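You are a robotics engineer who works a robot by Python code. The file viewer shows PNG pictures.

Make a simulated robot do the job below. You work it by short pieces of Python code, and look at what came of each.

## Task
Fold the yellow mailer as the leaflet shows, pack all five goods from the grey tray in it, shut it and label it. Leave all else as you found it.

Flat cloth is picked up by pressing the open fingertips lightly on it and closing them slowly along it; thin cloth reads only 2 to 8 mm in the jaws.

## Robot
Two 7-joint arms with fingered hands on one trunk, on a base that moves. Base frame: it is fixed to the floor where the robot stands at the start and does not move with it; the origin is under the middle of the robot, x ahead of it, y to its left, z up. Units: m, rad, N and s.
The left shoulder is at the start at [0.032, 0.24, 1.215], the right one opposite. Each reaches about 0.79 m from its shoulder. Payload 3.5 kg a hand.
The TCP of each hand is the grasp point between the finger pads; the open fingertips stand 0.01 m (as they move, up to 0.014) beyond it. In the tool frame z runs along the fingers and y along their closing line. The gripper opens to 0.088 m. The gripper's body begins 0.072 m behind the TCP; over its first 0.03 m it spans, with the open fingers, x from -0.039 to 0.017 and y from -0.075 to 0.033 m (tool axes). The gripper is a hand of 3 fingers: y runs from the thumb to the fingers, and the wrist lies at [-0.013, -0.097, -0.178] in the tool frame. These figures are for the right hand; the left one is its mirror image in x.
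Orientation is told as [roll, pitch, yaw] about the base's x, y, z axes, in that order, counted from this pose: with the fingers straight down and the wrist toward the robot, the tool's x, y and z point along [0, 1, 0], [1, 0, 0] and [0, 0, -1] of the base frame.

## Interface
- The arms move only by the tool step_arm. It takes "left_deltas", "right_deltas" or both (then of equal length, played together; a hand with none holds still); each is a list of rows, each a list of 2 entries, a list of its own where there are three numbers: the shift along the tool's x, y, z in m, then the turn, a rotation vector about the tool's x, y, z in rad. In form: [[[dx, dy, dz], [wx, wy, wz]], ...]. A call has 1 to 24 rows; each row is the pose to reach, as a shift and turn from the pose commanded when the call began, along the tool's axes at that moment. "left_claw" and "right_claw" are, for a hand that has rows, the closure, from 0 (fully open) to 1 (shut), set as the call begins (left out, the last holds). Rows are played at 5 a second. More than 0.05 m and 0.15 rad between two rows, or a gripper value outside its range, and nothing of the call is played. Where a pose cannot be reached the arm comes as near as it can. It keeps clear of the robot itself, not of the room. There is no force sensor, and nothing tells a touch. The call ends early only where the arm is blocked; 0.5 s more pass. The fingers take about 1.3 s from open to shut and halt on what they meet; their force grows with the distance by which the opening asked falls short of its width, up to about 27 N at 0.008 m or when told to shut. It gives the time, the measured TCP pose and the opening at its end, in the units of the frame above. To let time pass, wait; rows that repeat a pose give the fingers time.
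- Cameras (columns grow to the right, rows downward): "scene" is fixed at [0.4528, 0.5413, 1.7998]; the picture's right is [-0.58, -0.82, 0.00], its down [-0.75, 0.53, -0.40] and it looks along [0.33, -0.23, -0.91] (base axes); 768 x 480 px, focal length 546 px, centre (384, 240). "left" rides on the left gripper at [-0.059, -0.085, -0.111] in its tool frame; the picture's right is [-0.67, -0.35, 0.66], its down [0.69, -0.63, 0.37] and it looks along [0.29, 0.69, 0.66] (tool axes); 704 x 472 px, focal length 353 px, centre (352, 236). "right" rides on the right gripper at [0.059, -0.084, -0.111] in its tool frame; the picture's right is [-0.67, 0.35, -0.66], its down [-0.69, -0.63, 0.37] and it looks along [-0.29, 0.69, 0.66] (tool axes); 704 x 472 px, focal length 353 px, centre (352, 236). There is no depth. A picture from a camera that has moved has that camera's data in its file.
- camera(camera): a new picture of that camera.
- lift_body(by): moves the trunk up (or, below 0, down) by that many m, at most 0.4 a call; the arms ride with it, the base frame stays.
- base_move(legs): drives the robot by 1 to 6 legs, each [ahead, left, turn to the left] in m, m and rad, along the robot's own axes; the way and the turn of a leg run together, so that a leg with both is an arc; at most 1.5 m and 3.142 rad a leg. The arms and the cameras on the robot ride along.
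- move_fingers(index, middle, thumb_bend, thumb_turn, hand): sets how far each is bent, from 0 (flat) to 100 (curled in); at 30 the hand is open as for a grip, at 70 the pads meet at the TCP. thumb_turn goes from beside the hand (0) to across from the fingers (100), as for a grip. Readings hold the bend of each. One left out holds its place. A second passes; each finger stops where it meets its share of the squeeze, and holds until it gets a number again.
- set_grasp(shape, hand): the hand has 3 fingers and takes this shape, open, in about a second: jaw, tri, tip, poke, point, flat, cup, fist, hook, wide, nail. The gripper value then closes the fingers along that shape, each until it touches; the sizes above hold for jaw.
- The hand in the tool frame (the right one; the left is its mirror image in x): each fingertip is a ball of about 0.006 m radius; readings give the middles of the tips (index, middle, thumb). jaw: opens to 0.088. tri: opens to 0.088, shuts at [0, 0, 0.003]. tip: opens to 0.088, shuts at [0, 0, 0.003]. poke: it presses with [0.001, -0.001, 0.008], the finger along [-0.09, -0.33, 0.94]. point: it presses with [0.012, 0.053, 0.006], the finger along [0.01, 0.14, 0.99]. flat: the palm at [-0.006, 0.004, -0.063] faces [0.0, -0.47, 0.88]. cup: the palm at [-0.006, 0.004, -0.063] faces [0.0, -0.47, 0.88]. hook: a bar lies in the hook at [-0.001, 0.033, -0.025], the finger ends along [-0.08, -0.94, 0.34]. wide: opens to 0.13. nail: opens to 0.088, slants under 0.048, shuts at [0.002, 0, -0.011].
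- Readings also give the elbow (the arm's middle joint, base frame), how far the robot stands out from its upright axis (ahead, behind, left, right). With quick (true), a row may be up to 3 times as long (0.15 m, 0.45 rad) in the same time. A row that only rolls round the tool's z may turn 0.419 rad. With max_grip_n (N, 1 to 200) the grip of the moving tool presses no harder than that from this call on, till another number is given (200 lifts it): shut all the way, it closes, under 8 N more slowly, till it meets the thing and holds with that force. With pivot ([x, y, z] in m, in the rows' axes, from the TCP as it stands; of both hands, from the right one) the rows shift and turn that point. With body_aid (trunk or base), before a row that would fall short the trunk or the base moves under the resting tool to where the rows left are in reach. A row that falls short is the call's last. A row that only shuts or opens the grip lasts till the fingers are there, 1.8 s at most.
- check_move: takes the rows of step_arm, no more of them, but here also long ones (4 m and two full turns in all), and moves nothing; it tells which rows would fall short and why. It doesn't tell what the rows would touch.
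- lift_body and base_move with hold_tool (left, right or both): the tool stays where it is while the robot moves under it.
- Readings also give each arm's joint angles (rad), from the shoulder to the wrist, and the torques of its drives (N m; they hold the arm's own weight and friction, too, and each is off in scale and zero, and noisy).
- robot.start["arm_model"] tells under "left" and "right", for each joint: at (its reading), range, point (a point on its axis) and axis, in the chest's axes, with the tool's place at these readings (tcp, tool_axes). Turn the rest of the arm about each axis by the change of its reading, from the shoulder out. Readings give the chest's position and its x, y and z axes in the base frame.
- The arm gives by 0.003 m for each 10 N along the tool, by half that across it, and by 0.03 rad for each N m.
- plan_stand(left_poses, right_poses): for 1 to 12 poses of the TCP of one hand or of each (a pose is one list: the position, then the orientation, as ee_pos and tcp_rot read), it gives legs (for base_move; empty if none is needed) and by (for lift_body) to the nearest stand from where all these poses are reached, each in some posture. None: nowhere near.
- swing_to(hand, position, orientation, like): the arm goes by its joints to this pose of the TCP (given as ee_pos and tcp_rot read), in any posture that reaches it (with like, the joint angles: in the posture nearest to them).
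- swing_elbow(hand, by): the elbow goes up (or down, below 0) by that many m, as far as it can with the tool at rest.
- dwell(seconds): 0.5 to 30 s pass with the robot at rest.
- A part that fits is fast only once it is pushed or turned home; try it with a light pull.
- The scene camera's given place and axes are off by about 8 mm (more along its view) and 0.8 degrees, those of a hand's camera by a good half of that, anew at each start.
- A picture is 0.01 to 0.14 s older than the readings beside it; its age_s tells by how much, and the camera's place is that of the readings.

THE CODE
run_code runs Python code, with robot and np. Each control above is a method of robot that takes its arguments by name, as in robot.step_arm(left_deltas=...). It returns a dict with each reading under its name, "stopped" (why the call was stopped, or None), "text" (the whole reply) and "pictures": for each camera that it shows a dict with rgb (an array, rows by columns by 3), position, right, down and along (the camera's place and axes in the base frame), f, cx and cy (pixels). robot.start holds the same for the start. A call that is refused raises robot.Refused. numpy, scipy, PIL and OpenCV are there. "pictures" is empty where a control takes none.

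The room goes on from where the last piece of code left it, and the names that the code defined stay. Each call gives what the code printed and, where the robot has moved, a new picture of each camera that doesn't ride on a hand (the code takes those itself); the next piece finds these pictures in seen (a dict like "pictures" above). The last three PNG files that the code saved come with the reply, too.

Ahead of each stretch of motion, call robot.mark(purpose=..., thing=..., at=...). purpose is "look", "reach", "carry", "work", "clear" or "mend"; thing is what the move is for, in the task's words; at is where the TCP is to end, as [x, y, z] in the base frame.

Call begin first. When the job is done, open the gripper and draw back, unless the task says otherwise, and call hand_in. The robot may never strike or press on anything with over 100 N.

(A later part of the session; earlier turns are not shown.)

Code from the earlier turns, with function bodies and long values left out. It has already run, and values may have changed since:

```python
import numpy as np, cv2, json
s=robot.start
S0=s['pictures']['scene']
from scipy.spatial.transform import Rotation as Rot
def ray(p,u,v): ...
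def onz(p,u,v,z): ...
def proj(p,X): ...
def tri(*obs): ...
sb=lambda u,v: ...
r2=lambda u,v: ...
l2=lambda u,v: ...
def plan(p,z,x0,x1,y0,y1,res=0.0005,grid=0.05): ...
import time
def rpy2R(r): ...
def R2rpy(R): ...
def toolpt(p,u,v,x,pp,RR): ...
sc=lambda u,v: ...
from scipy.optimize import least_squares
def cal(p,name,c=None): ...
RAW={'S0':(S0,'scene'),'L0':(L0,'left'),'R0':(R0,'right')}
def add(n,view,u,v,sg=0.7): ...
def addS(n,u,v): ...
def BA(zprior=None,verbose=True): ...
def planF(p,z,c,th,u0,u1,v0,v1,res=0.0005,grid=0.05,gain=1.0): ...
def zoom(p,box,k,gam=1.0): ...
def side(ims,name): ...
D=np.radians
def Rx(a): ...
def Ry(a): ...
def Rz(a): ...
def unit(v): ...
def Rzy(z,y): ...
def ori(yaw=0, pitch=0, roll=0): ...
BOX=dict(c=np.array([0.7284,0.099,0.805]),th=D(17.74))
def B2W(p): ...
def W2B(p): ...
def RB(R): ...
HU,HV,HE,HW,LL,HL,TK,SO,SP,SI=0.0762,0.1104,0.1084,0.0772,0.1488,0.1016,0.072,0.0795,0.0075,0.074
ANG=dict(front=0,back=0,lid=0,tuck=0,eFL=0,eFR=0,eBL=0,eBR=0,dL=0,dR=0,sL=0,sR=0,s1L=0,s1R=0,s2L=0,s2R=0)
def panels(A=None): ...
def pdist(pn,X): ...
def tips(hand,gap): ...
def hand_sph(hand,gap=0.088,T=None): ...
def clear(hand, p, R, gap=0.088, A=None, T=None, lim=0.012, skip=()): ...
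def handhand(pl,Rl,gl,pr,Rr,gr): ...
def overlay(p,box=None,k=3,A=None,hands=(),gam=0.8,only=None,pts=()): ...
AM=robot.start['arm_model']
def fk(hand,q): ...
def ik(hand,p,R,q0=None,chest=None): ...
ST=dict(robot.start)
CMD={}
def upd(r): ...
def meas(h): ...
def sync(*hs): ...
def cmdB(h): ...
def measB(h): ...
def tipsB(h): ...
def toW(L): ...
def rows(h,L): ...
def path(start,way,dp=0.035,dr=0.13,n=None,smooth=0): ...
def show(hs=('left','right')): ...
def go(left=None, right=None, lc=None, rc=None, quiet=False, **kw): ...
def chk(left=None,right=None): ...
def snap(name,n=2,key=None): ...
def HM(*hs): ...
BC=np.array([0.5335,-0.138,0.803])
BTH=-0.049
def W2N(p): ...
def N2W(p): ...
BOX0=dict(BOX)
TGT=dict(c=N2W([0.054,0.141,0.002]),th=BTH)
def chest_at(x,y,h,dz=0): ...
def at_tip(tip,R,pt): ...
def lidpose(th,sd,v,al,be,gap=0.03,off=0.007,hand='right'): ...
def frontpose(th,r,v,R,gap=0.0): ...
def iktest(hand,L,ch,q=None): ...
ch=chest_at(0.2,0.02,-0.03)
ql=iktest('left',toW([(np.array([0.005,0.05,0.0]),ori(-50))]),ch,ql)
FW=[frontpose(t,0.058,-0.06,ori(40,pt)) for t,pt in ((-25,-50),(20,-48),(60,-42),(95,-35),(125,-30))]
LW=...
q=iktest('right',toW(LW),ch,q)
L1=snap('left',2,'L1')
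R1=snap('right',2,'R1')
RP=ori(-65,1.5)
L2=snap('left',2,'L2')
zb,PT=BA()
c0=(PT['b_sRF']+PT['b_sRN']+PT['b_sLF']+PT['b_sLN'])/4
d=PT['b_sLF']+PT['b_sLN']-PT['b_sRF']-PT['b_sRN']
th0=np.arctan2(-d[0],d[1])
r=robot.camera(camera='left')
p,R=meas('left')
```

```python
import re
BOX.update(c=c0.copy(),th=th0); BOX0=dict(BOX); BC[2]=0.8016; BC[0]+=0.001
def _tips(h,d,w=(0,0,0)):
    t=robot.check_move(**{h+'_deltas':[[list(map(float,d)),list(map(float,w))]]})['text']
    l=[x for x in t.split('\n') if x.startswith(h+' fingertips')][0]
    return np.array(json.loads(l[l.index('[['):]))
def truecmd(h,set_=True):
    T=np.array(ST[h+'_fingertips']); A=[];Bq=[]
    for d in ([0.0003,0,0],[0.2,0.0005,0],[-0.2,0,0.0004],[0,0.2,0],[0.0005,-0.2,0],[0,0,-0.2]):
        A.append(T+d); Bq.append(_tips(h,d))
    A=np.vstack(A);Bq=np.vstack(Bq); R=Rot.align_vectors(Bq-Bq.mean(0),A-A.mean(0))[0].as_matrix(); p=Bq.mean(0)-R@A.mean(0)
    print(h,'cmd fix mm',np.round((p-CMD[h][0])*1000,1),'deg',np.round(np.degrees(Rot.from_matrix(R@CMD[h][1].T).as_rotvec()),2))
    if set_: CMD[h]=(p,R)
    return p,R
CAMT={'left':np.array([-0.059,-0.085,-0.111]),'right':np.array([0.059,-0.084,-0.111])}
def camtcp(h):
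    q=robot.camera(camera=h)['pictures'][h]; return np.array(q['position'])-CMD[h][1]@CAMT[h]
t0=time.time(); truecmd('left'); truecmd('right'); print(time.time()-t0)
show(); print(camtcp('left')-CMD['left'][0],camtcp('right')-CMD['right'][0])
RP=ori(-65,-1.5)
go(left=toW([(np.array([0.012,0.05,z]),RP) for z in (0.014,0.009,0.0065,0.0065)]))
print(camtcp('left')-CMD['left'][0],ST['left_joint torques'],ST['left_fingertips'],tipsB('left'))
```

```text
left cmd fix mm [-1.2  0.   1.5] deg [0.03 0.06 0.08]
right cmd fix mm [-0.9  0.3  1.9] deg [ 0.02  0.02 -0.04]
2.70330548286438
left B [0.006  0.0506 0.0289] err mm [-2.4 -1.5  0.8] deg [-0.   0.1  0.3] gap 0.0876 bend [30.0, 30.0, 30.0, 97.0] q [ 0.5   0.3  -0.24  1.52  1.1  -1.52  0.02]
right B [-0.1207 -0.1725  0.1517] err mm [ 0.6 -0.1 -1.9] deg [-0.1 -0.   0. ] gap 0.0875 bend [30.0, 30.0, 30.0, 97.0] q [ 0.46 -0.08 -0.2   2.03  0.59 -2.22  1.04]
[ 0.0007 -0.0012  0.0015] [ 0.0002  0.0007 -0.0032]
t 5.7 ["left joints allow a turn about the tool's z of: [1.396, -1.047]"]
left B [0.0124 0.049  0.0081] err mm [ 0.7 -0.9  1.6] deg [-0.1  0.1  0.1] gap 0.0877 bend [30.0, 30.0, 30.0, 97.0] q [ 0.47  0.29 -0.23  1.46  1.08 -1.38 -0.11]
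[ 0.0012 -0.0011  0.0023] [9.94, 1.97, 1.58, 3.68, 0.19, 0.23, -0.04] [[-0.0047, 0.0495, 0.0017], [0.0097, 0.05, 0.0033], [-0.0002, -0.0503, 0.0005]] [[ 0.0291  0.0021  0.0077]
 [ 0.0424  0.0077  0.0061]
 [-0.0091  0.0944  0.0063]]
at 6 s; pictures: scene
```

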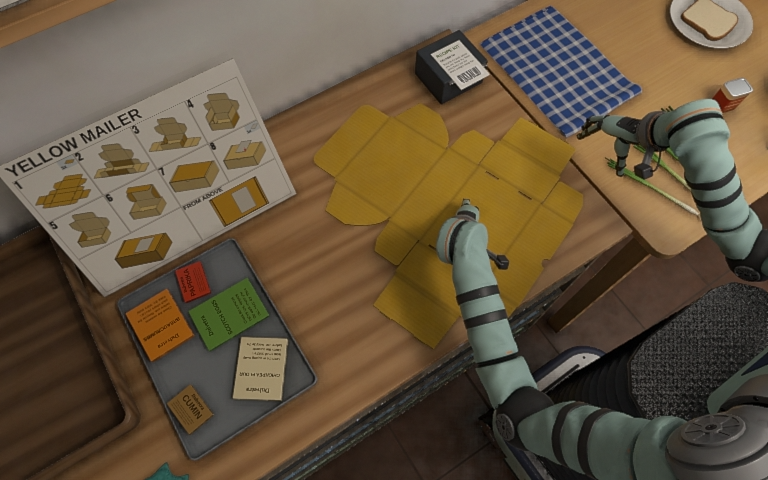

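```python
def jac(h):
    q=np.array(ST[h+'_joint angles']); m=AM[h]; R=np.eye(3); t=np.zeros(3); cp,cR=np.array(ST['chest position']),np.array(ST['chest axes']).T; J=[]; p=meas(h)[0]
    for i in range(7):
        a=unit(m['axis'][i]); c=np.array(m['point'][i]); aw=cR@R@a; cw=cp+cR@(R@c+t); J.append(np.r_[np.cross(aw,p-cw),aw])
        Ri=Rot.from_rotvec(a*(q[i]-m['at'][i])).as_matrix(); t=R@(c-Ri@c)+t; R=R@Ri
    return np.array(J).T
def force(h,tau0):
    J=jac(h)[:3]; return -np.linalg.lstsq(J.T,np.array(ST[h+'_joint torques'])-tau0,rcond=None)[0]
tauA=np.array([11.45,1.68,1.93,4.39,0.17,0.27,0.03]); print(force('left',tauA))
go(left=toW([(np.array([0.012,0.05,z]),RP) for z in (0.0045,0.0045)]))
print(camtcp('left')-CMD['left'][0],ST['left_joint torques'],force('left',tauA),ST['left_fingertips'],tipsB('left'))
L3=snap('left',2,'L3'); overlay(L3,None,2).save('c.png')
```

```text
[ 1.3675 -0.6002  1.6707]
t 6.2 ["left joints allow a turn about the tool's z of: [1.396, -1.047]"]
left B [0.0126 0.0494 0.0077] err mm [ 0.8 -0.4  3.2] deg [-0.2 -0.2  0.2] gap 0.0876 bend [30.0, 30.0, 30.0, 97.0] q [ 0.47  0.29 -0.23  1.46  1.08 -1.38 -0.11]
[ 0.0014 -0.0012  0.0026] [8.36, 2.34, 1.26, 2.46, -0.18, -0.11, -0.07] [ 0.9741 -1.1124  5.136 ] [[-0.0047, 0.0495, 0.0017], [0.0097, 0.05, 0.0033], [-0.0002, -0.0503, 0.0005]] [[ 0.0295  0.0026  0.0075]
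 [ 0.0428  0.0082  0.0059]
 [-0.009   0.0948  0.0056]]
at 6 s; pictures: scene, c.png
```

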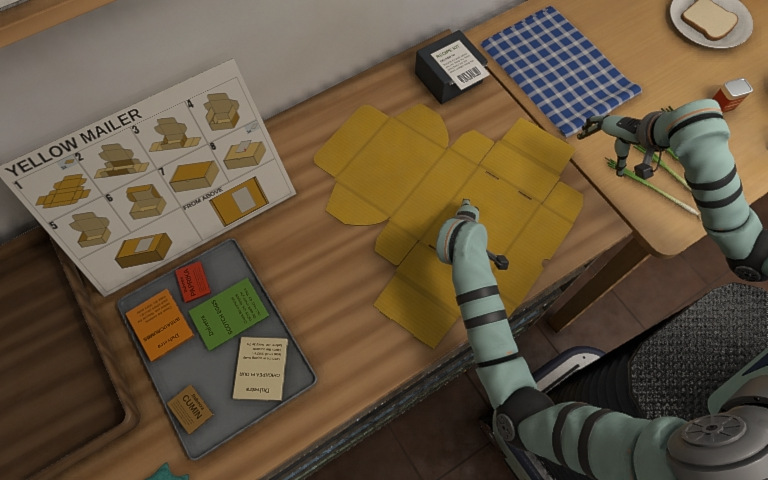

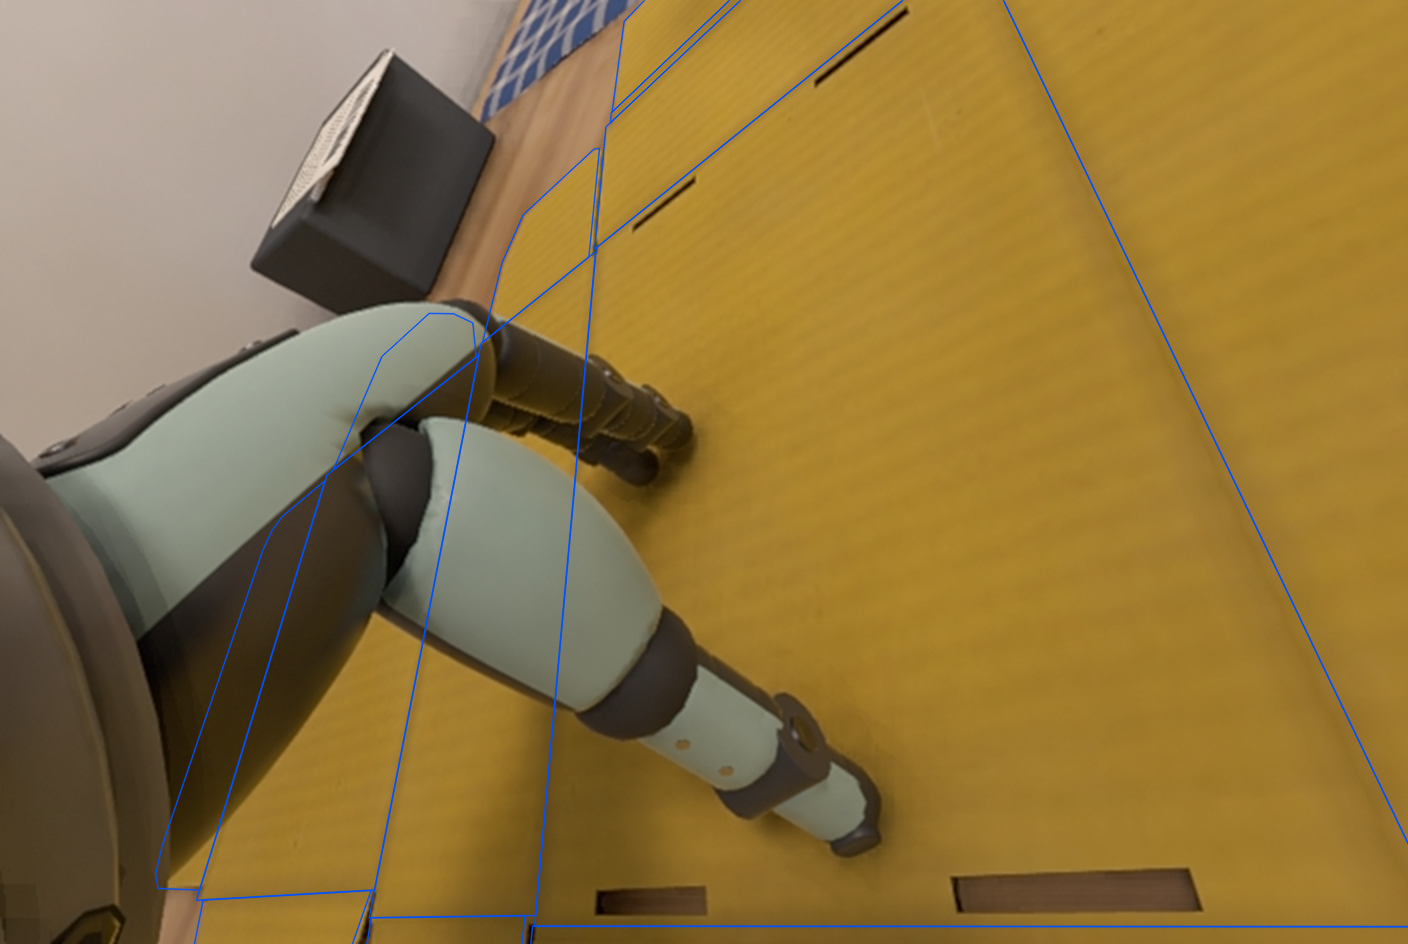

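```python
TGT=dict(c=N2W([0.054,0.141,0.0018]),th=BTH); TGT['c'][2]=BOX0['c'][2]
pl_,Rl_=np.array([0.012,0.05,0.004]),RP
Lp=[];n=14;dm=[]
dispX=np.array([[1.011,y,0.8034] for y in np.linspace(-0.02,-0.14,13)]+[[x,-0.022,0.8034] for x in np.linspace(1.011,1.14,13)])
for i in range(1,n+1):
    t=i/n; a=t*t*(3-2*t); tb=max(0,(t-0.1)/0.9); b=tb*tb*(3-2*tb)
    c=BOX0['c']+(TGT['c']-BOX0['c'])*np.array([a,b,0]); BOX.update(c=c,th=BOX0['th']+(BTH-BOX0['th'])*b)
    Lp+=toW([(pl_,Rl_)]); dm.append(min(pdist(pn,W2B(dispX)).min() for pn in panels().values()))
print(np.round(dm,3))
BOX.update(TGT)
RF=ori(40,-52)
pre=at_tip(tips('right',0)[:2].mean(0),RF,[-0.172,-0.065,0.045])
Rp=path(CMD['right'],toW([(np.array([-0.1,-0.1,0.11]),ori(28,-35)),pre]),n=n,smooth=1)
print(chk(Lp,Rp))
print([handhand(a[0],a[1],0.088,b[0],b[1],0.04)[2] for a,b in zip(Lp,Rp)])
print(chk(right=toW([pre,at_tip(tips('right',0)[:2].mean(0),RF,[-0.17,-0.06,-0.035])]+[frontpose(t,0.06,-0.06,ori(40,pt)) for t,pt in ((-30,-52),(20,-50),(60,-42),(95,-35),(125,-30))])))
```

```text
[0.029 0.029 0.025 0.016 0.017 0.031 0.035 0.011 0.    0.012 0.025 0.035 0.04  0.042]
every row is in reach
left fingertips at the last pose, as now bent (base frame): [[0.624, 0.002, 0.807], [0.637, 0.007, 0.806], [0.591, 0.096, 0.805]]
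right fingertips at the last pose, as now bent (base frame): [[0.437, -0.036, 0.882], [0.446, -0.046, 0.882], [0.391, -0.077, 0.805]]
[228, 229, 227, 222, 215, 208, 200, 192, 185, 176, 168, 165, 161, 164]
right hand would fall short: row 2, 3, 4 (row 2: the arm would meet the robot's body; short by 0.009 m and 0.0 rad; another posture of the arm reaches the last pose; with body_aid the robot looks for a place from which the rows are in reach)
right fingertips at the last pose, as now bent (base frame): [[0.569, -0.03, 0.879], [0.579, -0.04, 0.879], [0.504, -0.086, 0.83]]
at 6 s; pictures: scene
```

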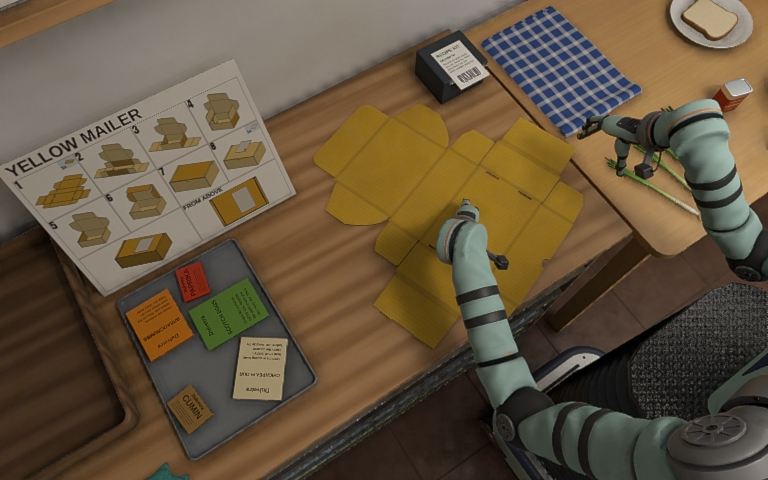

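```python
sm=lambda t:(lambda x:x*x*(3-2*x))(np.clip(t,0,1))
Lp=[];n=16;dm=[]
for i in range(1,n+1):
    t=i/n; a=sm(t/0.62); b=sm((t-0.27)/0.73)
    c=BOX0['c']+(TGT['c']-BOX0['c'])*np.array([a,b,0]); BOX.update(c=c,th=BOX0['th']+(BTH-BOX0['th'])*b)
    Lp+=toW([(pl_,Rl_)]); dm.append(min(pdist(pn,W2B(dispX)).min() for pn in panels().values()))
print(np.round(dm,3))
BOX.update(TGT); TP=tips('right',0)[:2].mean(0)
for yaw,pt,v in ((50,-50,-0.075),(55,-48,-0.08),(45,-44,-0.08)):
    RF=ori(yaw,pt); pre=at_tip(TP,RF,[-0.172,v,0.045])
    print(yaw,pt,v,chk(right=toW([pre,at_tip(TP,RF,[-0.17,v,-0.035])]+[frontpose(t,0.06,v,ori(yaw,p_)) for t,p_ in ((-30,pt),(20,pt),(60,-42),(95,-35),(125,-30))])).split('\n')[0])
    print([clear('right',*frontpose(t,0.06,v,ori(yaw,p_)),0,dict(front=max(t,0))) for t,p_ in ((-35,pt),(20,pt),(60,-42),(95,-35),(125,-30))])
```

```text
[0.029 0.033 0.037 0.043 0.054 0.067 0.083 0.087 0.069 0.05  0.039 0.038 0.041 0.042 0.042 0.042]
50 -50 -0.075 every row is in reach
[{'front': ('mid', -8), 'eFR': ('palm', 0)}, {'front': ('mid', -6), 'eFR': ('thu', 8)}, {'front': ('mid', -6)}, {'front': ('midT', -4)}, {'front': ('midT', -3)}]
55 -48 -0.08 every row is in reach
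[{'front': ('idx', -8), 'eFR': ('palm', -2)}, {'front': ('mid', -6), 'eFR': ('thu', 3)}, {'front': ('mid', -6)}, {'front': ('midT', -4)}, {'front': ('midT', -3)}]
45 -44 -0.08 every row is in reach
[{'front': ('idx', -8), 'eFR': ('thb', 1)}, {'front': ('mid', -6), 'eFR': ('thu', 7)}, {'front': ('mid', -6)}, {'front': ('midT', -3)}, {'front': ('midT', -2)}]
at 6 s; pictures: scene
```

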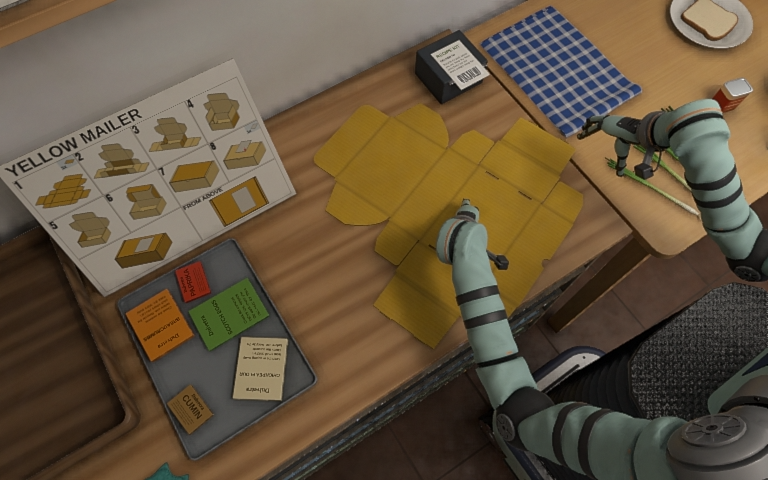

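```python
def mind(hand,p,R,gap,A,names,T=None):
    n,P,r=hand_sph(hand,gap,T); X=np.array(p)+P@R.T; PN=panels(A); best=(9,)
    for k in names:
        d=pdist(PN[k],X)-r-0.001; i=d.argmin()
        if d[i]<best[0]: best=(d[i],k,n[i])
    return best
def follow(hand,L,gap,key,names,A=None,a0=0,step=1.0,amax=200):
    A=dict(A or {}); a=a0; out=[]
    for p,R in L:
        b=None
        while a<amax:
            A[key]=a; m=mind(hand,p,R,gap,A,names)
            if m[0]>=0: break
            b=m[1:]; a+=step
        out.append((a,b))
    return out
def front_path(yaw,pt,v):
    RF=ori(yaw,pt)
    K=[at_tip(TP,RF,[-0.172,v,0.045]),at_tip(TP,RF,[-0.168,v,-0.005]),at_tip(TP,RF,[-0.153,v,-0.028]),at_tip(TP,RF,[-0.141,v,-0.024])]
    K+=[frontpose(t,r_,v,ori(yaw,np.interp(t,[0,40,125],[pt,pt+2,-30]))) for t,r_ in ((-3,.062),(10,.06),(25,.058),(40,.057),(55,.056),(70,.056),(85,.056),(98,.056),(110,.056),(120,.056))]
    return K
for yaw,pt,v in ((25,-45,-0.085),(35,-48,-0.08),(42,-50,-0.07),(35,-42,-0.07)):
    K=front_path(yaw,pt,v)
    print(yaw,pt,v,chk(right=toW(K)).split('\n')[0][:110])
    print(follow('right',K,0,'front',('front','eFR')))
```

```text
25 -45 -0.085 right hand would fall short: row 1, 2, 3, 4, 5, 6, 7 (row 1: the arm would meet the robot's body; short by 0.0
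[(0, None), (0, None), (13.0, ('front', 'mid')), (22.0, ('front', 'mid')), (31.0, ('front', 'mid')), (39.0, ('front', 'mid')), (50.0, ('front', 'mid')), (57.0, ('front', 'mid')), (68.0, ('front', 'mid')), (78.0, ('front', 'mid')), (89.0, ('front', 'mid')), (101.0, ('front', 'midT')), (112.0, ('front', 'midT')), (122.0, ('front', 'midT'))]
35 -48 -0.08 right hand would fall short: row 4 (row 4: the arm would meet the robot's body; short by 0.005 m and 0.0 rad; 
[(0, None), (0, None), (13.0, ('front', 'mid')), (23.0, ('front', 'mid')), (31.0, ('front', 'mid')), (39.0, ('front', 'mid')), (50.0, ('front', 'mid')), (57.0, ('front', 'mid')), (68.0, ('front', 'mid')), (78.0, ('front', 'mid')), (89.0, ('front', 'mid')), (102.0, ('front', 'midT')), (113.0, ('front', 'midT')), (123.0, ('front', 'midT'))]
42 -50 -0.07 right hand would fall short: row 4, 5 (row 4: the arm would meet the robot's body; short by 0.013 m and 0.0 ra
[(0, None), (0, None), (13.0, ('front', 'mid')), (23.0, ('front', 'mid')), (32.0, ('front', 'mid')), (40.0, ('front', 'mid')), (50.0, ('front', 'mid')), (58.0, ('front', 'mid')), (68.0, ('front', 'mid')), (79.0, ('front', 'mid')), (90.0, ('front', 'mid')), (102.0, ('front', 'midT')), (114.0, ('front', 'midT')), (124.0, ('front', 'midT'))]
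35 -42 -0.07 right hand would fall short: row 1, 2, 3, 4, 5, 6 (row 1: the arm would meet the robot's body; short by 0.004 
[(0, None), (0, None), (16.0, ('front', 'mid')), (26.0, ('front', 'mid')), (35.0, ('front', 'mid')), (42.0, ('front', 'mid')), (52.0, ('front', 'mid')), (60.0, ('front', 'mid')), (70.0, ('front', 'mid')), (79.0, ('front', 'mid')), (90.0, ('front', 'mid')), (102.0, ('front', 'midT')), (113.0, ('front', 'midT')), (123.0, ('front', 'midT'))]
at 6 s; pictures: scene
```

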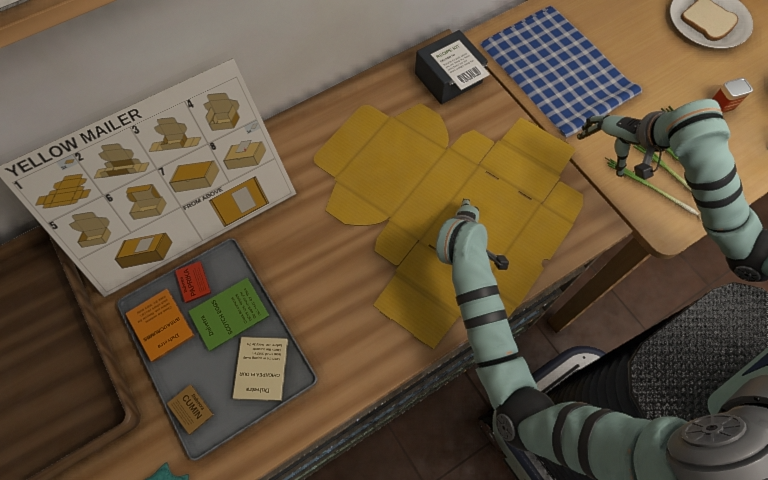

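```python
GS=0.03
def scoop(al,be,pt,gap=GS,tw=0):
    z=np.array([np.sin(D(al))*np.cos(D(be)),np.cos(D(al))*np.cos(D(be)),-np.sin(D(be))]); R=Rzy(z,[0,0,-1])@Rz(D(tw))
    return at_tip(tips('right',gap)[:2].mean(0),R,pt)
for al,be,tw in ((42,32,0),(30,32,0),(35,32,15),(35,32,-15)):
    way=[(np.array([0.13,-0.17,0.14]),ori(60,0,10)),(np.array([0.17,-0.19,0.11]),Rzy([0.35,0.6,-0.72],[-0.1,0.75,0.6])),(np.array([0.19,-0.2,0.08]),Rzy([0.4,0.7,-0.6],[-0.85,0.3,-0.3])),scoop(al,be,[0.225,-0.19,0.03],tw=tw),scoop(al,be,[0.228,-0.18,-0.012],tw=tw),scoop(al,be,[0.243,-0.152,-0.008],tw=tw)]
    P=path(CMD['right'],toW(way),dr=0.2)
    print(al,be,tw,len(P),chk(right=P).split('\n')[0])
    way=[(np.array([0.13,-0.17,0.14]),Rzy([0.3,0.85,-0.45],[1,0,0])),(np.array([0.19,-0.2,0.09]),Rzy([0.4,0.8,-0.45],[0.6,-0.4,-0.7]))]+way[3:]
    P=path(CMD['right'],toW(way),dr=0.2)
    print('   via handshake',len(P),chk(right=P).split('\n')[0])
```

```text
42 32 0 25 right hand would fall short: row 16 (row 16: the arm is stretched; short by 0.005 m and 0.105 rad; another posture of the arm reaches the last pose; with body_aid the robot looks for a place from which the rows are in reach)
   via handshake 18 every row is in reach
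30 32 0 26 right hand would fall short: row 16 (row 16: the arm is stretched; short by 0.005 m and 0.105 rad; another posture of the arm reaches the last pose; with body_aid the robot looks for a place from which the rows are in reach)
   via handshake 17 every row is in reach
35 32 15 24 right hand would fall short: row 17, 24 (row 17: the arm is stretched; short by 0.007 m and 0.209 rad; the last pose is in reach with the trunk moved by -0.1 m; with body_aid the robot looks for a place from which the rows are in reach)
   via handshake 19 right hand would fall short: row 19 (row 19: the arm is stretched; short by 0.011 m and 0.0 rad; the last pose is in reach with the trunk moved by -0.1 m; with body_aid the robot looks for a place from which the rows are in reach)
35 32 -15 27 right hand would fall short: row 15 (row 15: the arm is stretched; short by 0.005 m and 0.157 rad; another posture of the arm reaches the last pose; with body_aid the robot looks for a place from which the rows are in reach)
   via handshake 16 every row is in reach
at 6 s; pictures: scene
```

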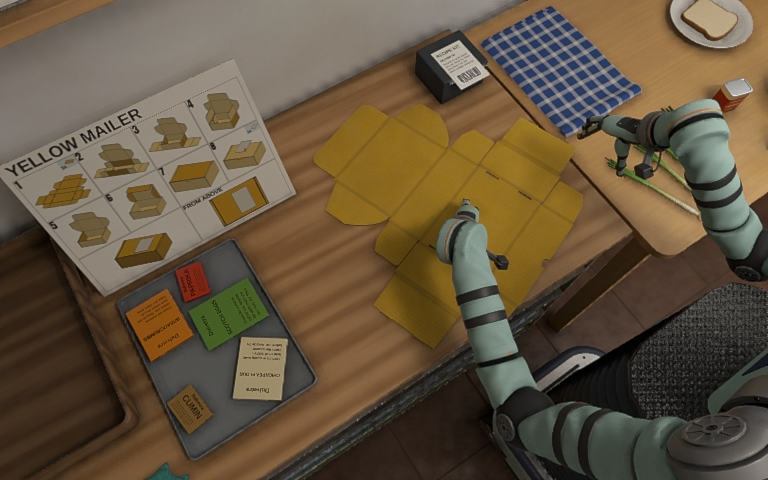

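```python
way=[(np.array([0.13,-0.17,0.14]),Rzy([0.3,0.85,-0.45],[1,0,0])),(np.array([0.19,-0.2,0.10]),Rzy([0.4,0.8,-0.45],[0.6,-0.4,-0.7])),scoop(36,32,[0.222,-0.195,0.04],tw=-8)]
Rp=path(CMD['right'],toW(way),n=18,smooth=1)
print(chk(Lp,Rp).split('\n')[0]); print(min(handhand(a[0],a[1],0.088,b[0],b[1],0.06)[2] for a,b in zip(Lp,Rp)))
print(max(np.linalg.norm(Rot.from_matrix(a[1].T@b[1]).as_rotvec()) for a,b in zip(Rp[:-1],Rp[1:])))
Rp=path(CMD['right'],toW(way),dr=0.14,smooth=1); print(len(Rp))
robot.mark(purpose='work',thing='yellow mailer: slide it to the bench corner',at=Lp[-1][0].tolist())
go(Lp,Rp,rc=0.66)
print(ST['right_fingertips'],ST['left_joint torques'],tipsB('left'),tipsB('right'))
S4=snap('scene',3,'S4');R4=snap('right',2,'R4');L4=snap('left',2,'L4')
overlay(S4,(330,20,768,400),3.4).save('a.png');overlay(R4,None,2).save('b.png');overlay(L4,None,2).save('c.png')
```

```text
every row is in reach
236
0.15952058923962908
21
t 11.0 ["left joints allow a turn about the tool's z of: [4.189, -0.873]", "right joints allow a turn about the tool's z of: [0.873, -2.967]"]
left B [0.0108 0.0518 0.0083] err mm [-1.1  1.9  4.3] deg [-0.1  0.1  0.1] gap 0.0796 bend [30.0, 30.0, 38.0, 97.0] q [ 0.32  0.22 -0.45  1.75  1.12 -1.53 -0.11]
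right B [ 0.2283 -0.1871  0.059 ] err mm [ 1.8  0.4 -0.5] deg [-0.4 -0.   0.1] gap 0.0309 bend [57.0, 57.0, 55.0, 100.0] q [ 0.72  0.2   0.09  1.16  0.96 -1.81  2.75]
[[0.0051, 0.0205, 0.003], [-0.0091, 0.0212, 0.0029], [-0.0005, -0.022, 0.0021]] [6.8, -0.02, 0.82, 3.06, 0.19, 0.29, -0.04] [[ 0.0276  0.005   0.0079]
 [ 0.0415  0.0109  0.0071]
 [-0.0095  0.0956  0.0062]] [[ 0.2301 -0.1982  0.0409]
 [ 0.2179 -0.1913  0.0386]
 [ 0.2332 -0.1741  0.0762]]
at 16 s; pictures: scene, a.png, b.png, c.png
```

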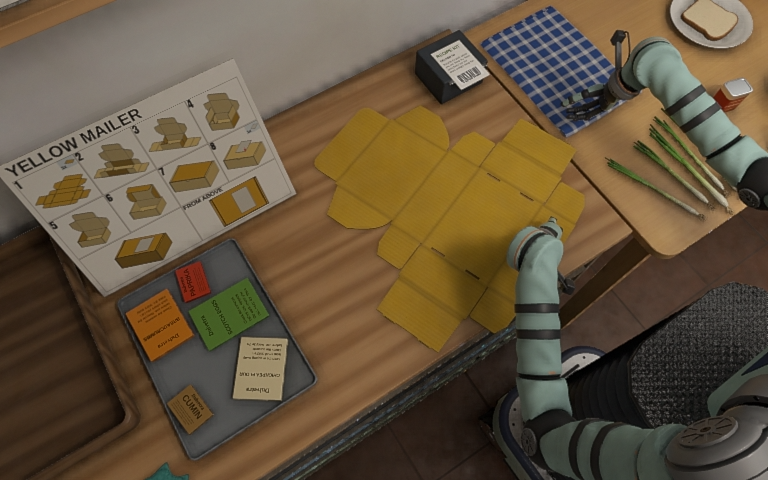

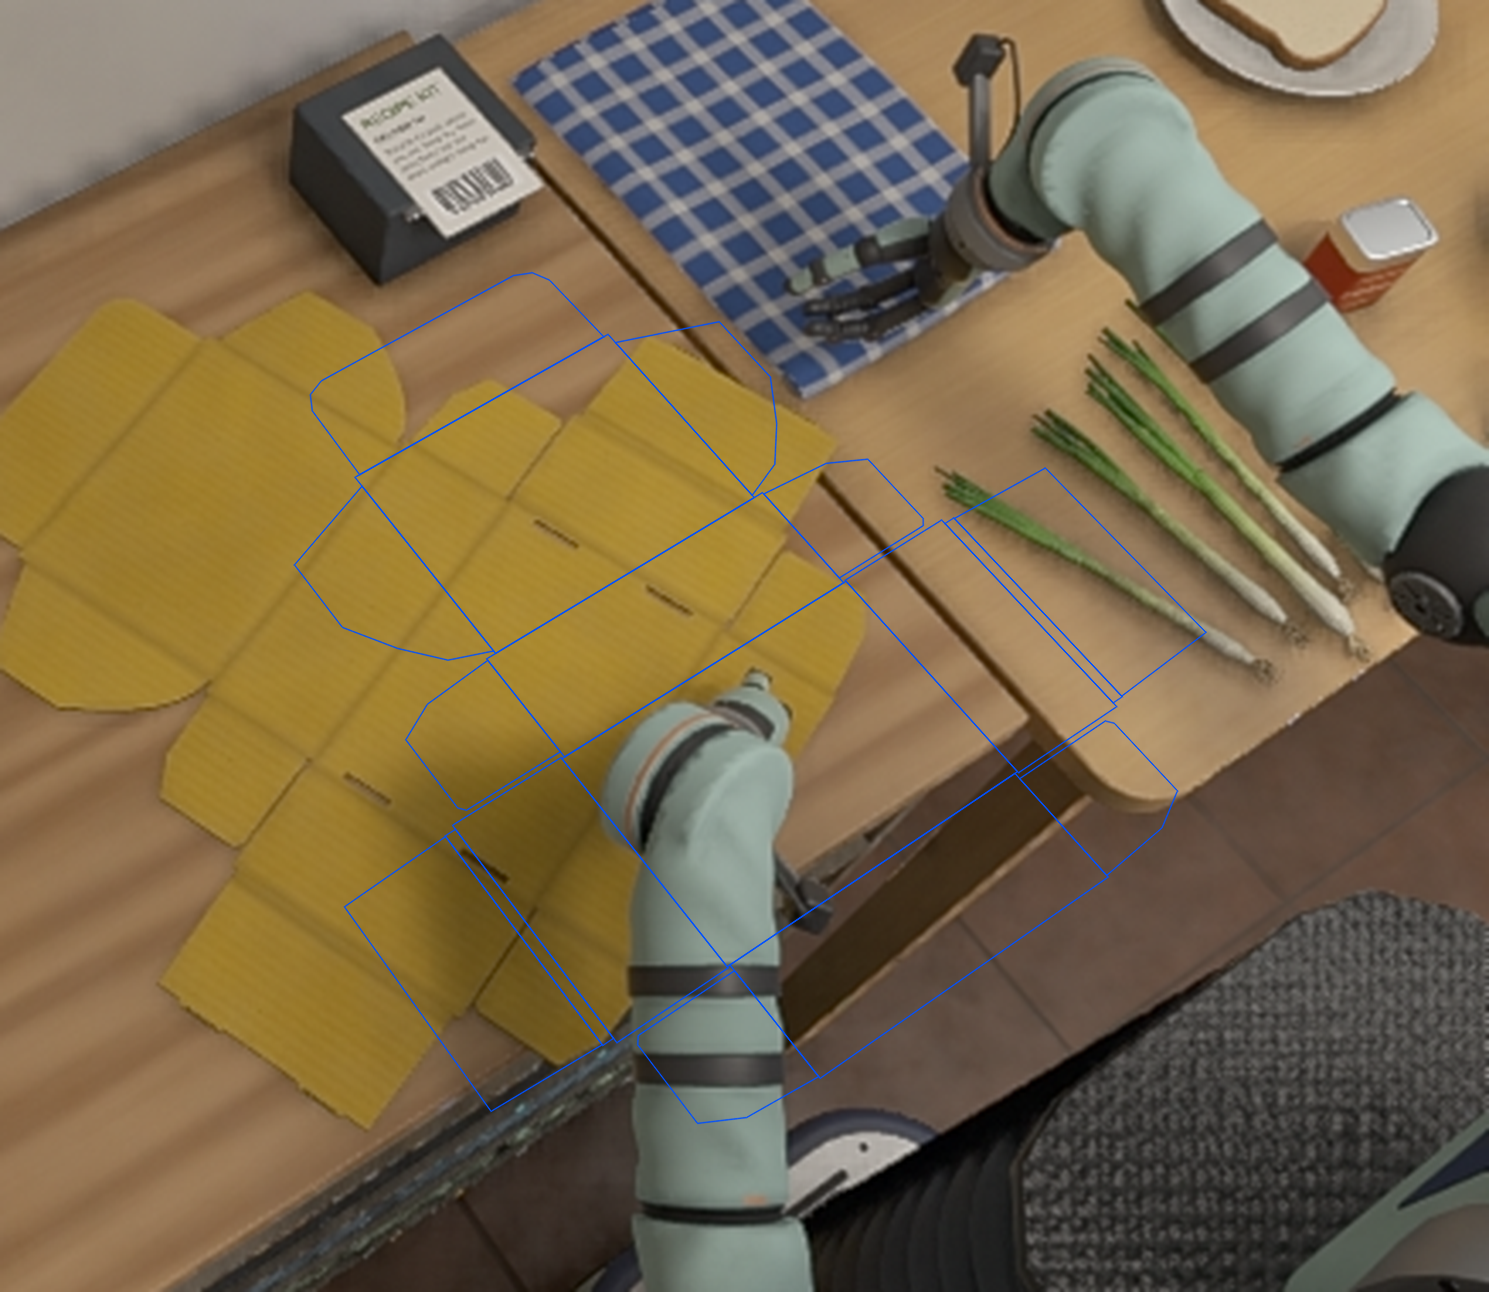

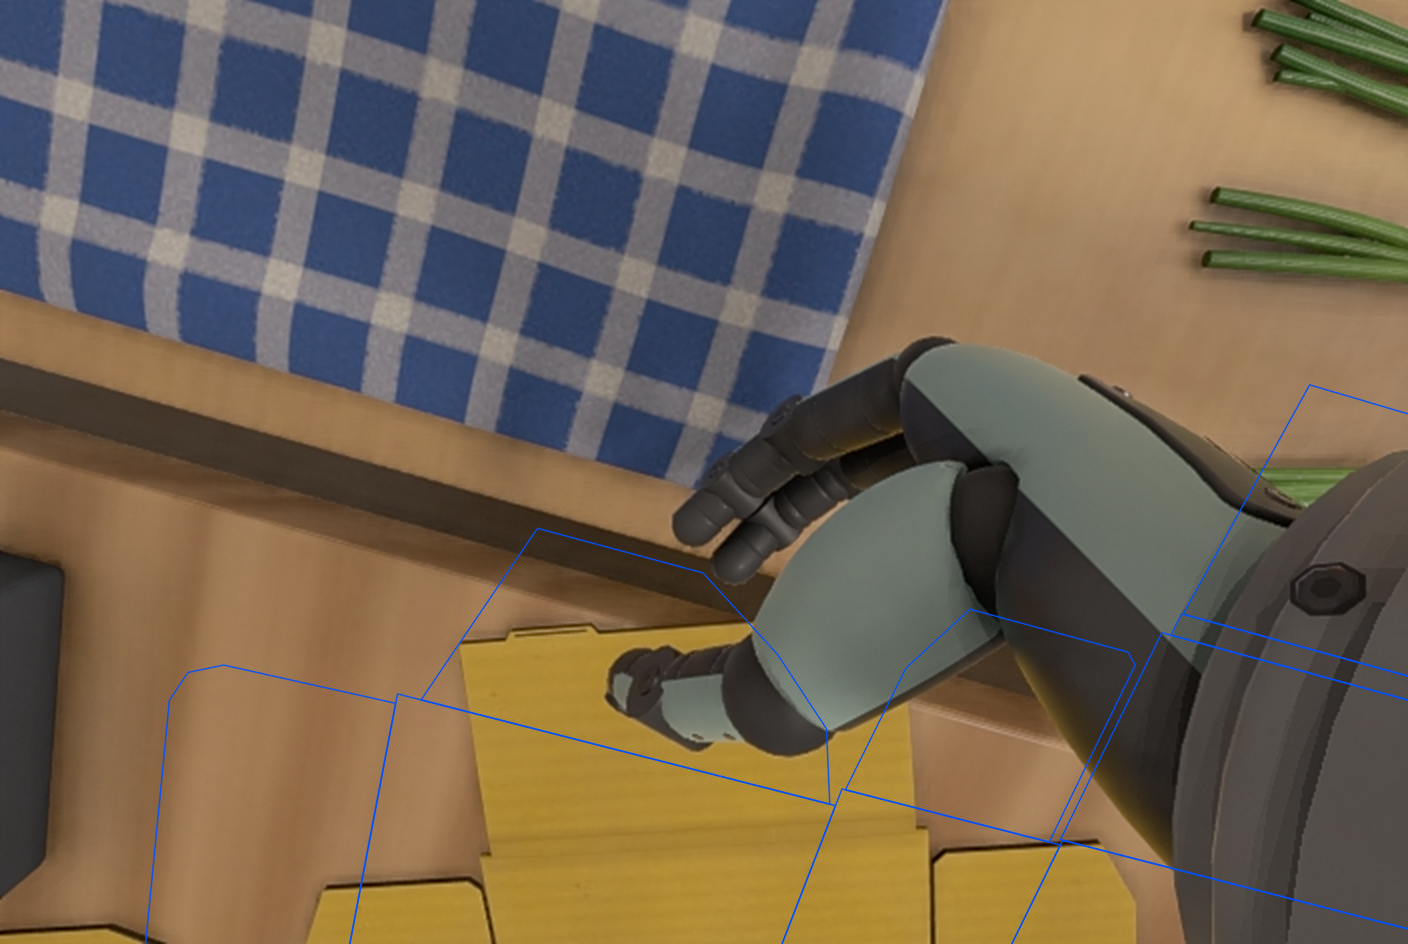

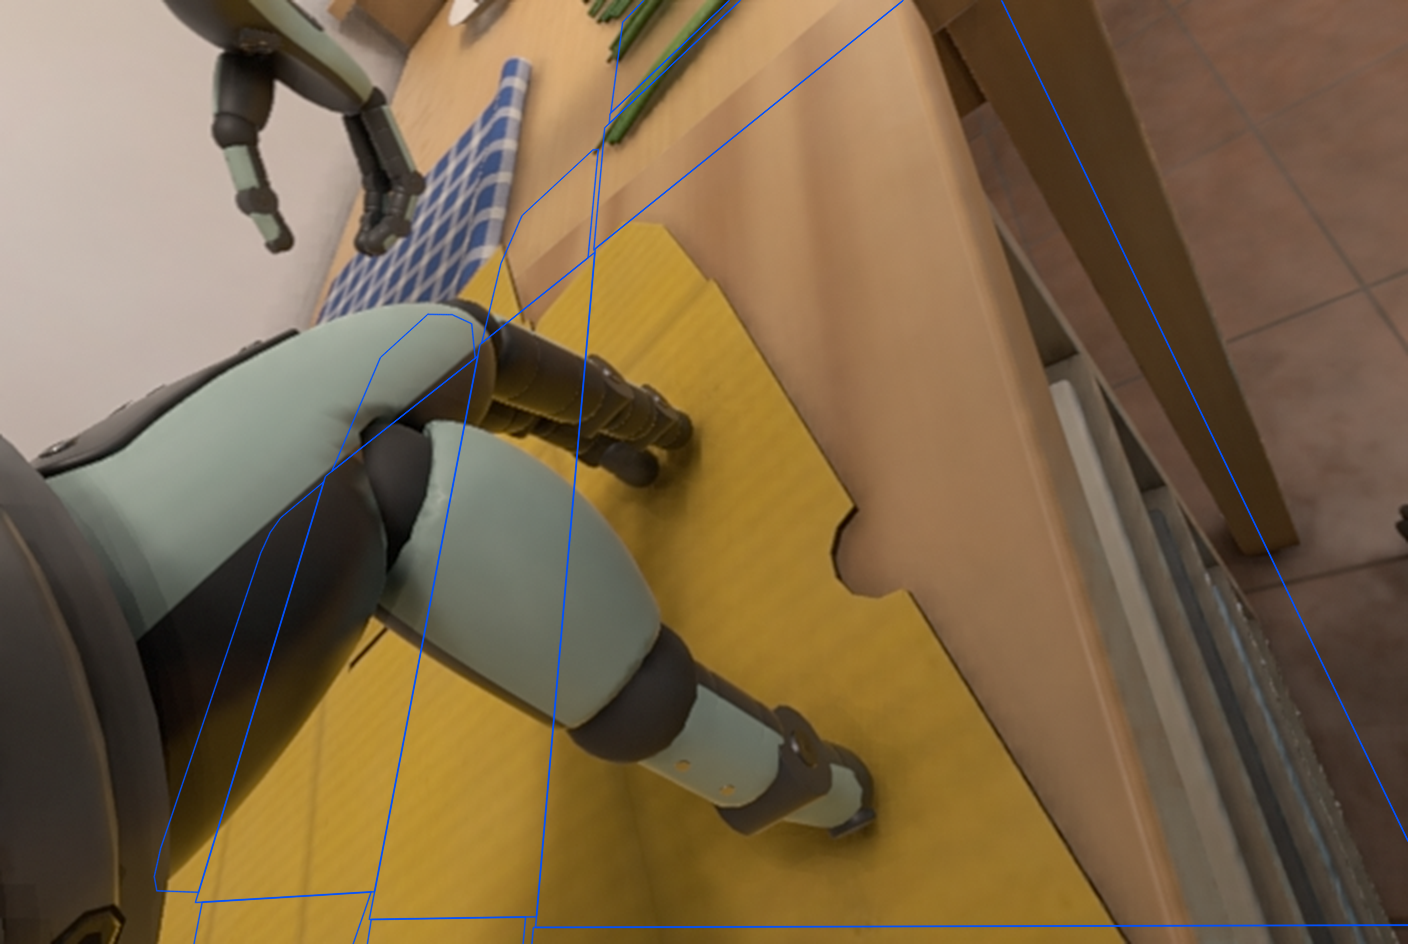

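```python
lib2=r'''
from scipy.ndimage import map_coordinates
def yellow(p):
    a=np.asarray(p['rgb'],np.float32); return (a[...,1]-a[...,2])/(a[...,0]+8)
FREE={'front':[1],'eFL':[2,3,4],'eFR':[2,3,4],'eBL':[2,3,4],'eBR':[2,3,4],'dL':[3,4],'dR':[3,4],'tuck':[0,3,6],'s2L':[0,2],'s2R':[0,2]}
def edgefit(views,keys=('x','y','th'),A=None,free=FREE,rng=(7,4,2.5),verbose=True):
    A=dict(ANG,**(A or {})); Y=[yellow(p) for p in views]; c0=BOX['c'].copy(); t0=BOX['th']
    def pts(x):
        a=dict(A); c=c0.copy(); th=t0
        for k,v in zip(keys,x):
            if k=='x': c[0]+=v*1e-3
            elif k=='y': c[1]+=v*1e-3
            elif k=='th': th+=D(v)
            else: a[k]=A[k]+v
        PN=panels(a); X=[];Xi=[];Xt=[]
        for nm,es in free.items():
            q=PN[nm]['pts']; cen=q.mean(0)
            for i in es:
                p0,p1=q[i],q[(i+1)%len(q)]; n=max(2,int(np.linalg.norm(p1-p0)/0.006+0.01))
                for t in np.linspace(0.12,0.88,n): X.append(p0+(p1-p0)*t); Xt.append(p0+(p1-p0)*(t+.02)); Xi.append(cen)
        f=lambda Z:c+np.array(Z)@Rz(th).T
        return f(X),f(Xt),f(Xi),c,th,a
    x=np.zeros(len(keys))
    for rg in rng:
        X,Xt,Xi,*_=pts(x); M=[]
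        for p,y in zip(views,Y):
            uv=proj(p,X); t=proj(p,Xt)-uv; n=np.stack([t[:,1],-t[:,0]],1); n/=np.linalg.norm(n,axis=1)[:,None]+1e-9; n*=np.sign(((uv-proj(p,Xi))*n).sum(1))[:,None]
            k=1 if p['name']=='scene' else 2; ss=np.arange(-rg*k-2,rg*k+2.01,0.25); g=uv[:,None]+n[:,None]*ss[None,:,None]
            pr=map_coordinates(y,[g[...,1]-.5,g[...,0]-.5],order=1,cval=np.nan); gr=pr[:,:-10]-pr[:,10:]; gr=np.nan_to_num(gr,nan=-1); j=gr.argmax(1); ii=np.arange(len(j))
            ok=(gr[ii,j]>0.15)&(pr[ii,j]>0.45)&((X-p['position'])@p['along']>0.05)&(j>0)&(j<gr.shape[1]-1)
            M.append((p,ok,(uv+n*ss[j+5][:,None])[ok],n[ok],k))
        def f(x):
            X=pts(x)[0]; return np.concatenate([((proj(p,X[ok])-q)*n).sum(1)/k for p,ok,q,n,k in M]+[x*0.01])
        r=least_squares(f,x,loss='cauchy',f_scale=0.5,diff_step=None); x=r.x
    *_,c,th,a=pts(x)
    if verbose: print('fit',dict(zip(keys,np.round(x,2))),'n',len(r.fun),'med',np.round(np.median(np.abs(r.fun)),2),'c',c,'th',round(np.degrees(th),2))
    return c,th,a
def env_clear(hand,p,R,gap,T=None):   # world pose against bench, side table, towel, onion
    n,P,r=hand_sph(hand,gap,T); X=(p+P@R.T-BC)@Rz(BTH); out={}
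    for k,lo,hi in (('bench',[0,0,-.035],[.65,1.5,0]),('table',[-.09,-1,-.06],[.62,-.024,-.0215]),('towel',[.245,-.28,-.03],[.58,-.052,-.010]),('disp',[.470,.025,0],[.6,.146,.07]),('onion',[-.05,-.35,-.03],[.175,-.075,-.006])):
        d=np.linalg.norm(np.maximum(np.maximum(np.array(lo)-X,X-np.array(hi)),0),axis=1)-r; i=d.argmin()
        if d[i]<0.012: out[k]=(n[i],round(float(d[i])*1000))
    return out
'''
open('lib2.py','w').write(lib2); exec(lib2)
BOX.update(BOX0); edgefit([cal(*RAW['S2'])]); edgefit([cal(*RAW['R1']),cal(*RAW['L1'])])
c,th,_=edgefit([S4]); BOX.update(c=c,th=th); BOX1=dict(BOX)
for uv in ((-0.07,-0.272),(0.07,-0.272),(-0.07,-0.24),(-0.153,0.157),(-0.137,0.18)): print(uv,W2N(B2W([*uv,0])))
Sc=cal(S0,'scene');print('towel',tri((Sc,566.5,136),(cal(*RAW['R1']),342,310)),tri((Sc,641.5,91),(cal(*RAW['R1']),469,425)),tri((Sc,612,160),(cal(*RAW['R1']),325,417)))
overlay(S4,(330,20,768,400),3.4).save('a.png');overlay(R4,None,2,pts=[N2W([x,0,0]) for x in (0.2,0.3,0.4)]+[N2W([x,-0.024,-0.0215]) for x in (0.2,0.3,0.4)]).save('b.png')
```

```text
fit {'x': np.float64(-0.29), 'y': np.float64(-0.08), 'th': np.float64(0.1)} n 77 med 0.24 c [0.7303 0.0987 0.8034] th 17.66
fit {'x': np.float64(-0.45), 'y': np.float64(-1.95), 'th': np.float64(-0.11)} n 38 med 0.12 c [0.7301 0.0968 0.8034] th 17.46
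fit {'x': np.float64(-6.13), 'y': np.float64(-0.25), 'th': np.float64(0.83)} n 56 med 0.21 c [0.7244 0.0985 0.8034] th 18.4
(-0.07, -0.272) [ 0.2112 -0.0333  0.0018]
(0.07, -0.272) [0.3418 0.0173 0.0018]
(-0.07, -0.24) [ 0.1997 -0.0035  0.0018]
(-0.153, 0.157) [-0.0213  0.3366  0.0018]
(-0.137, 0.18) [-0.0147  0.3638  0.0018]
towel (array([ 0.7901, -0.2054,  0.7776]), [0.0015, 0.0015]) (array([ 0.7789, -0.4352,  0.7821]), [0.0011, 0.0011]) (array([ 0.6725, -0.2051,  0.8243]), [0.0039, 0.0039])
at 16 s; pictures: a.png, b.png
```

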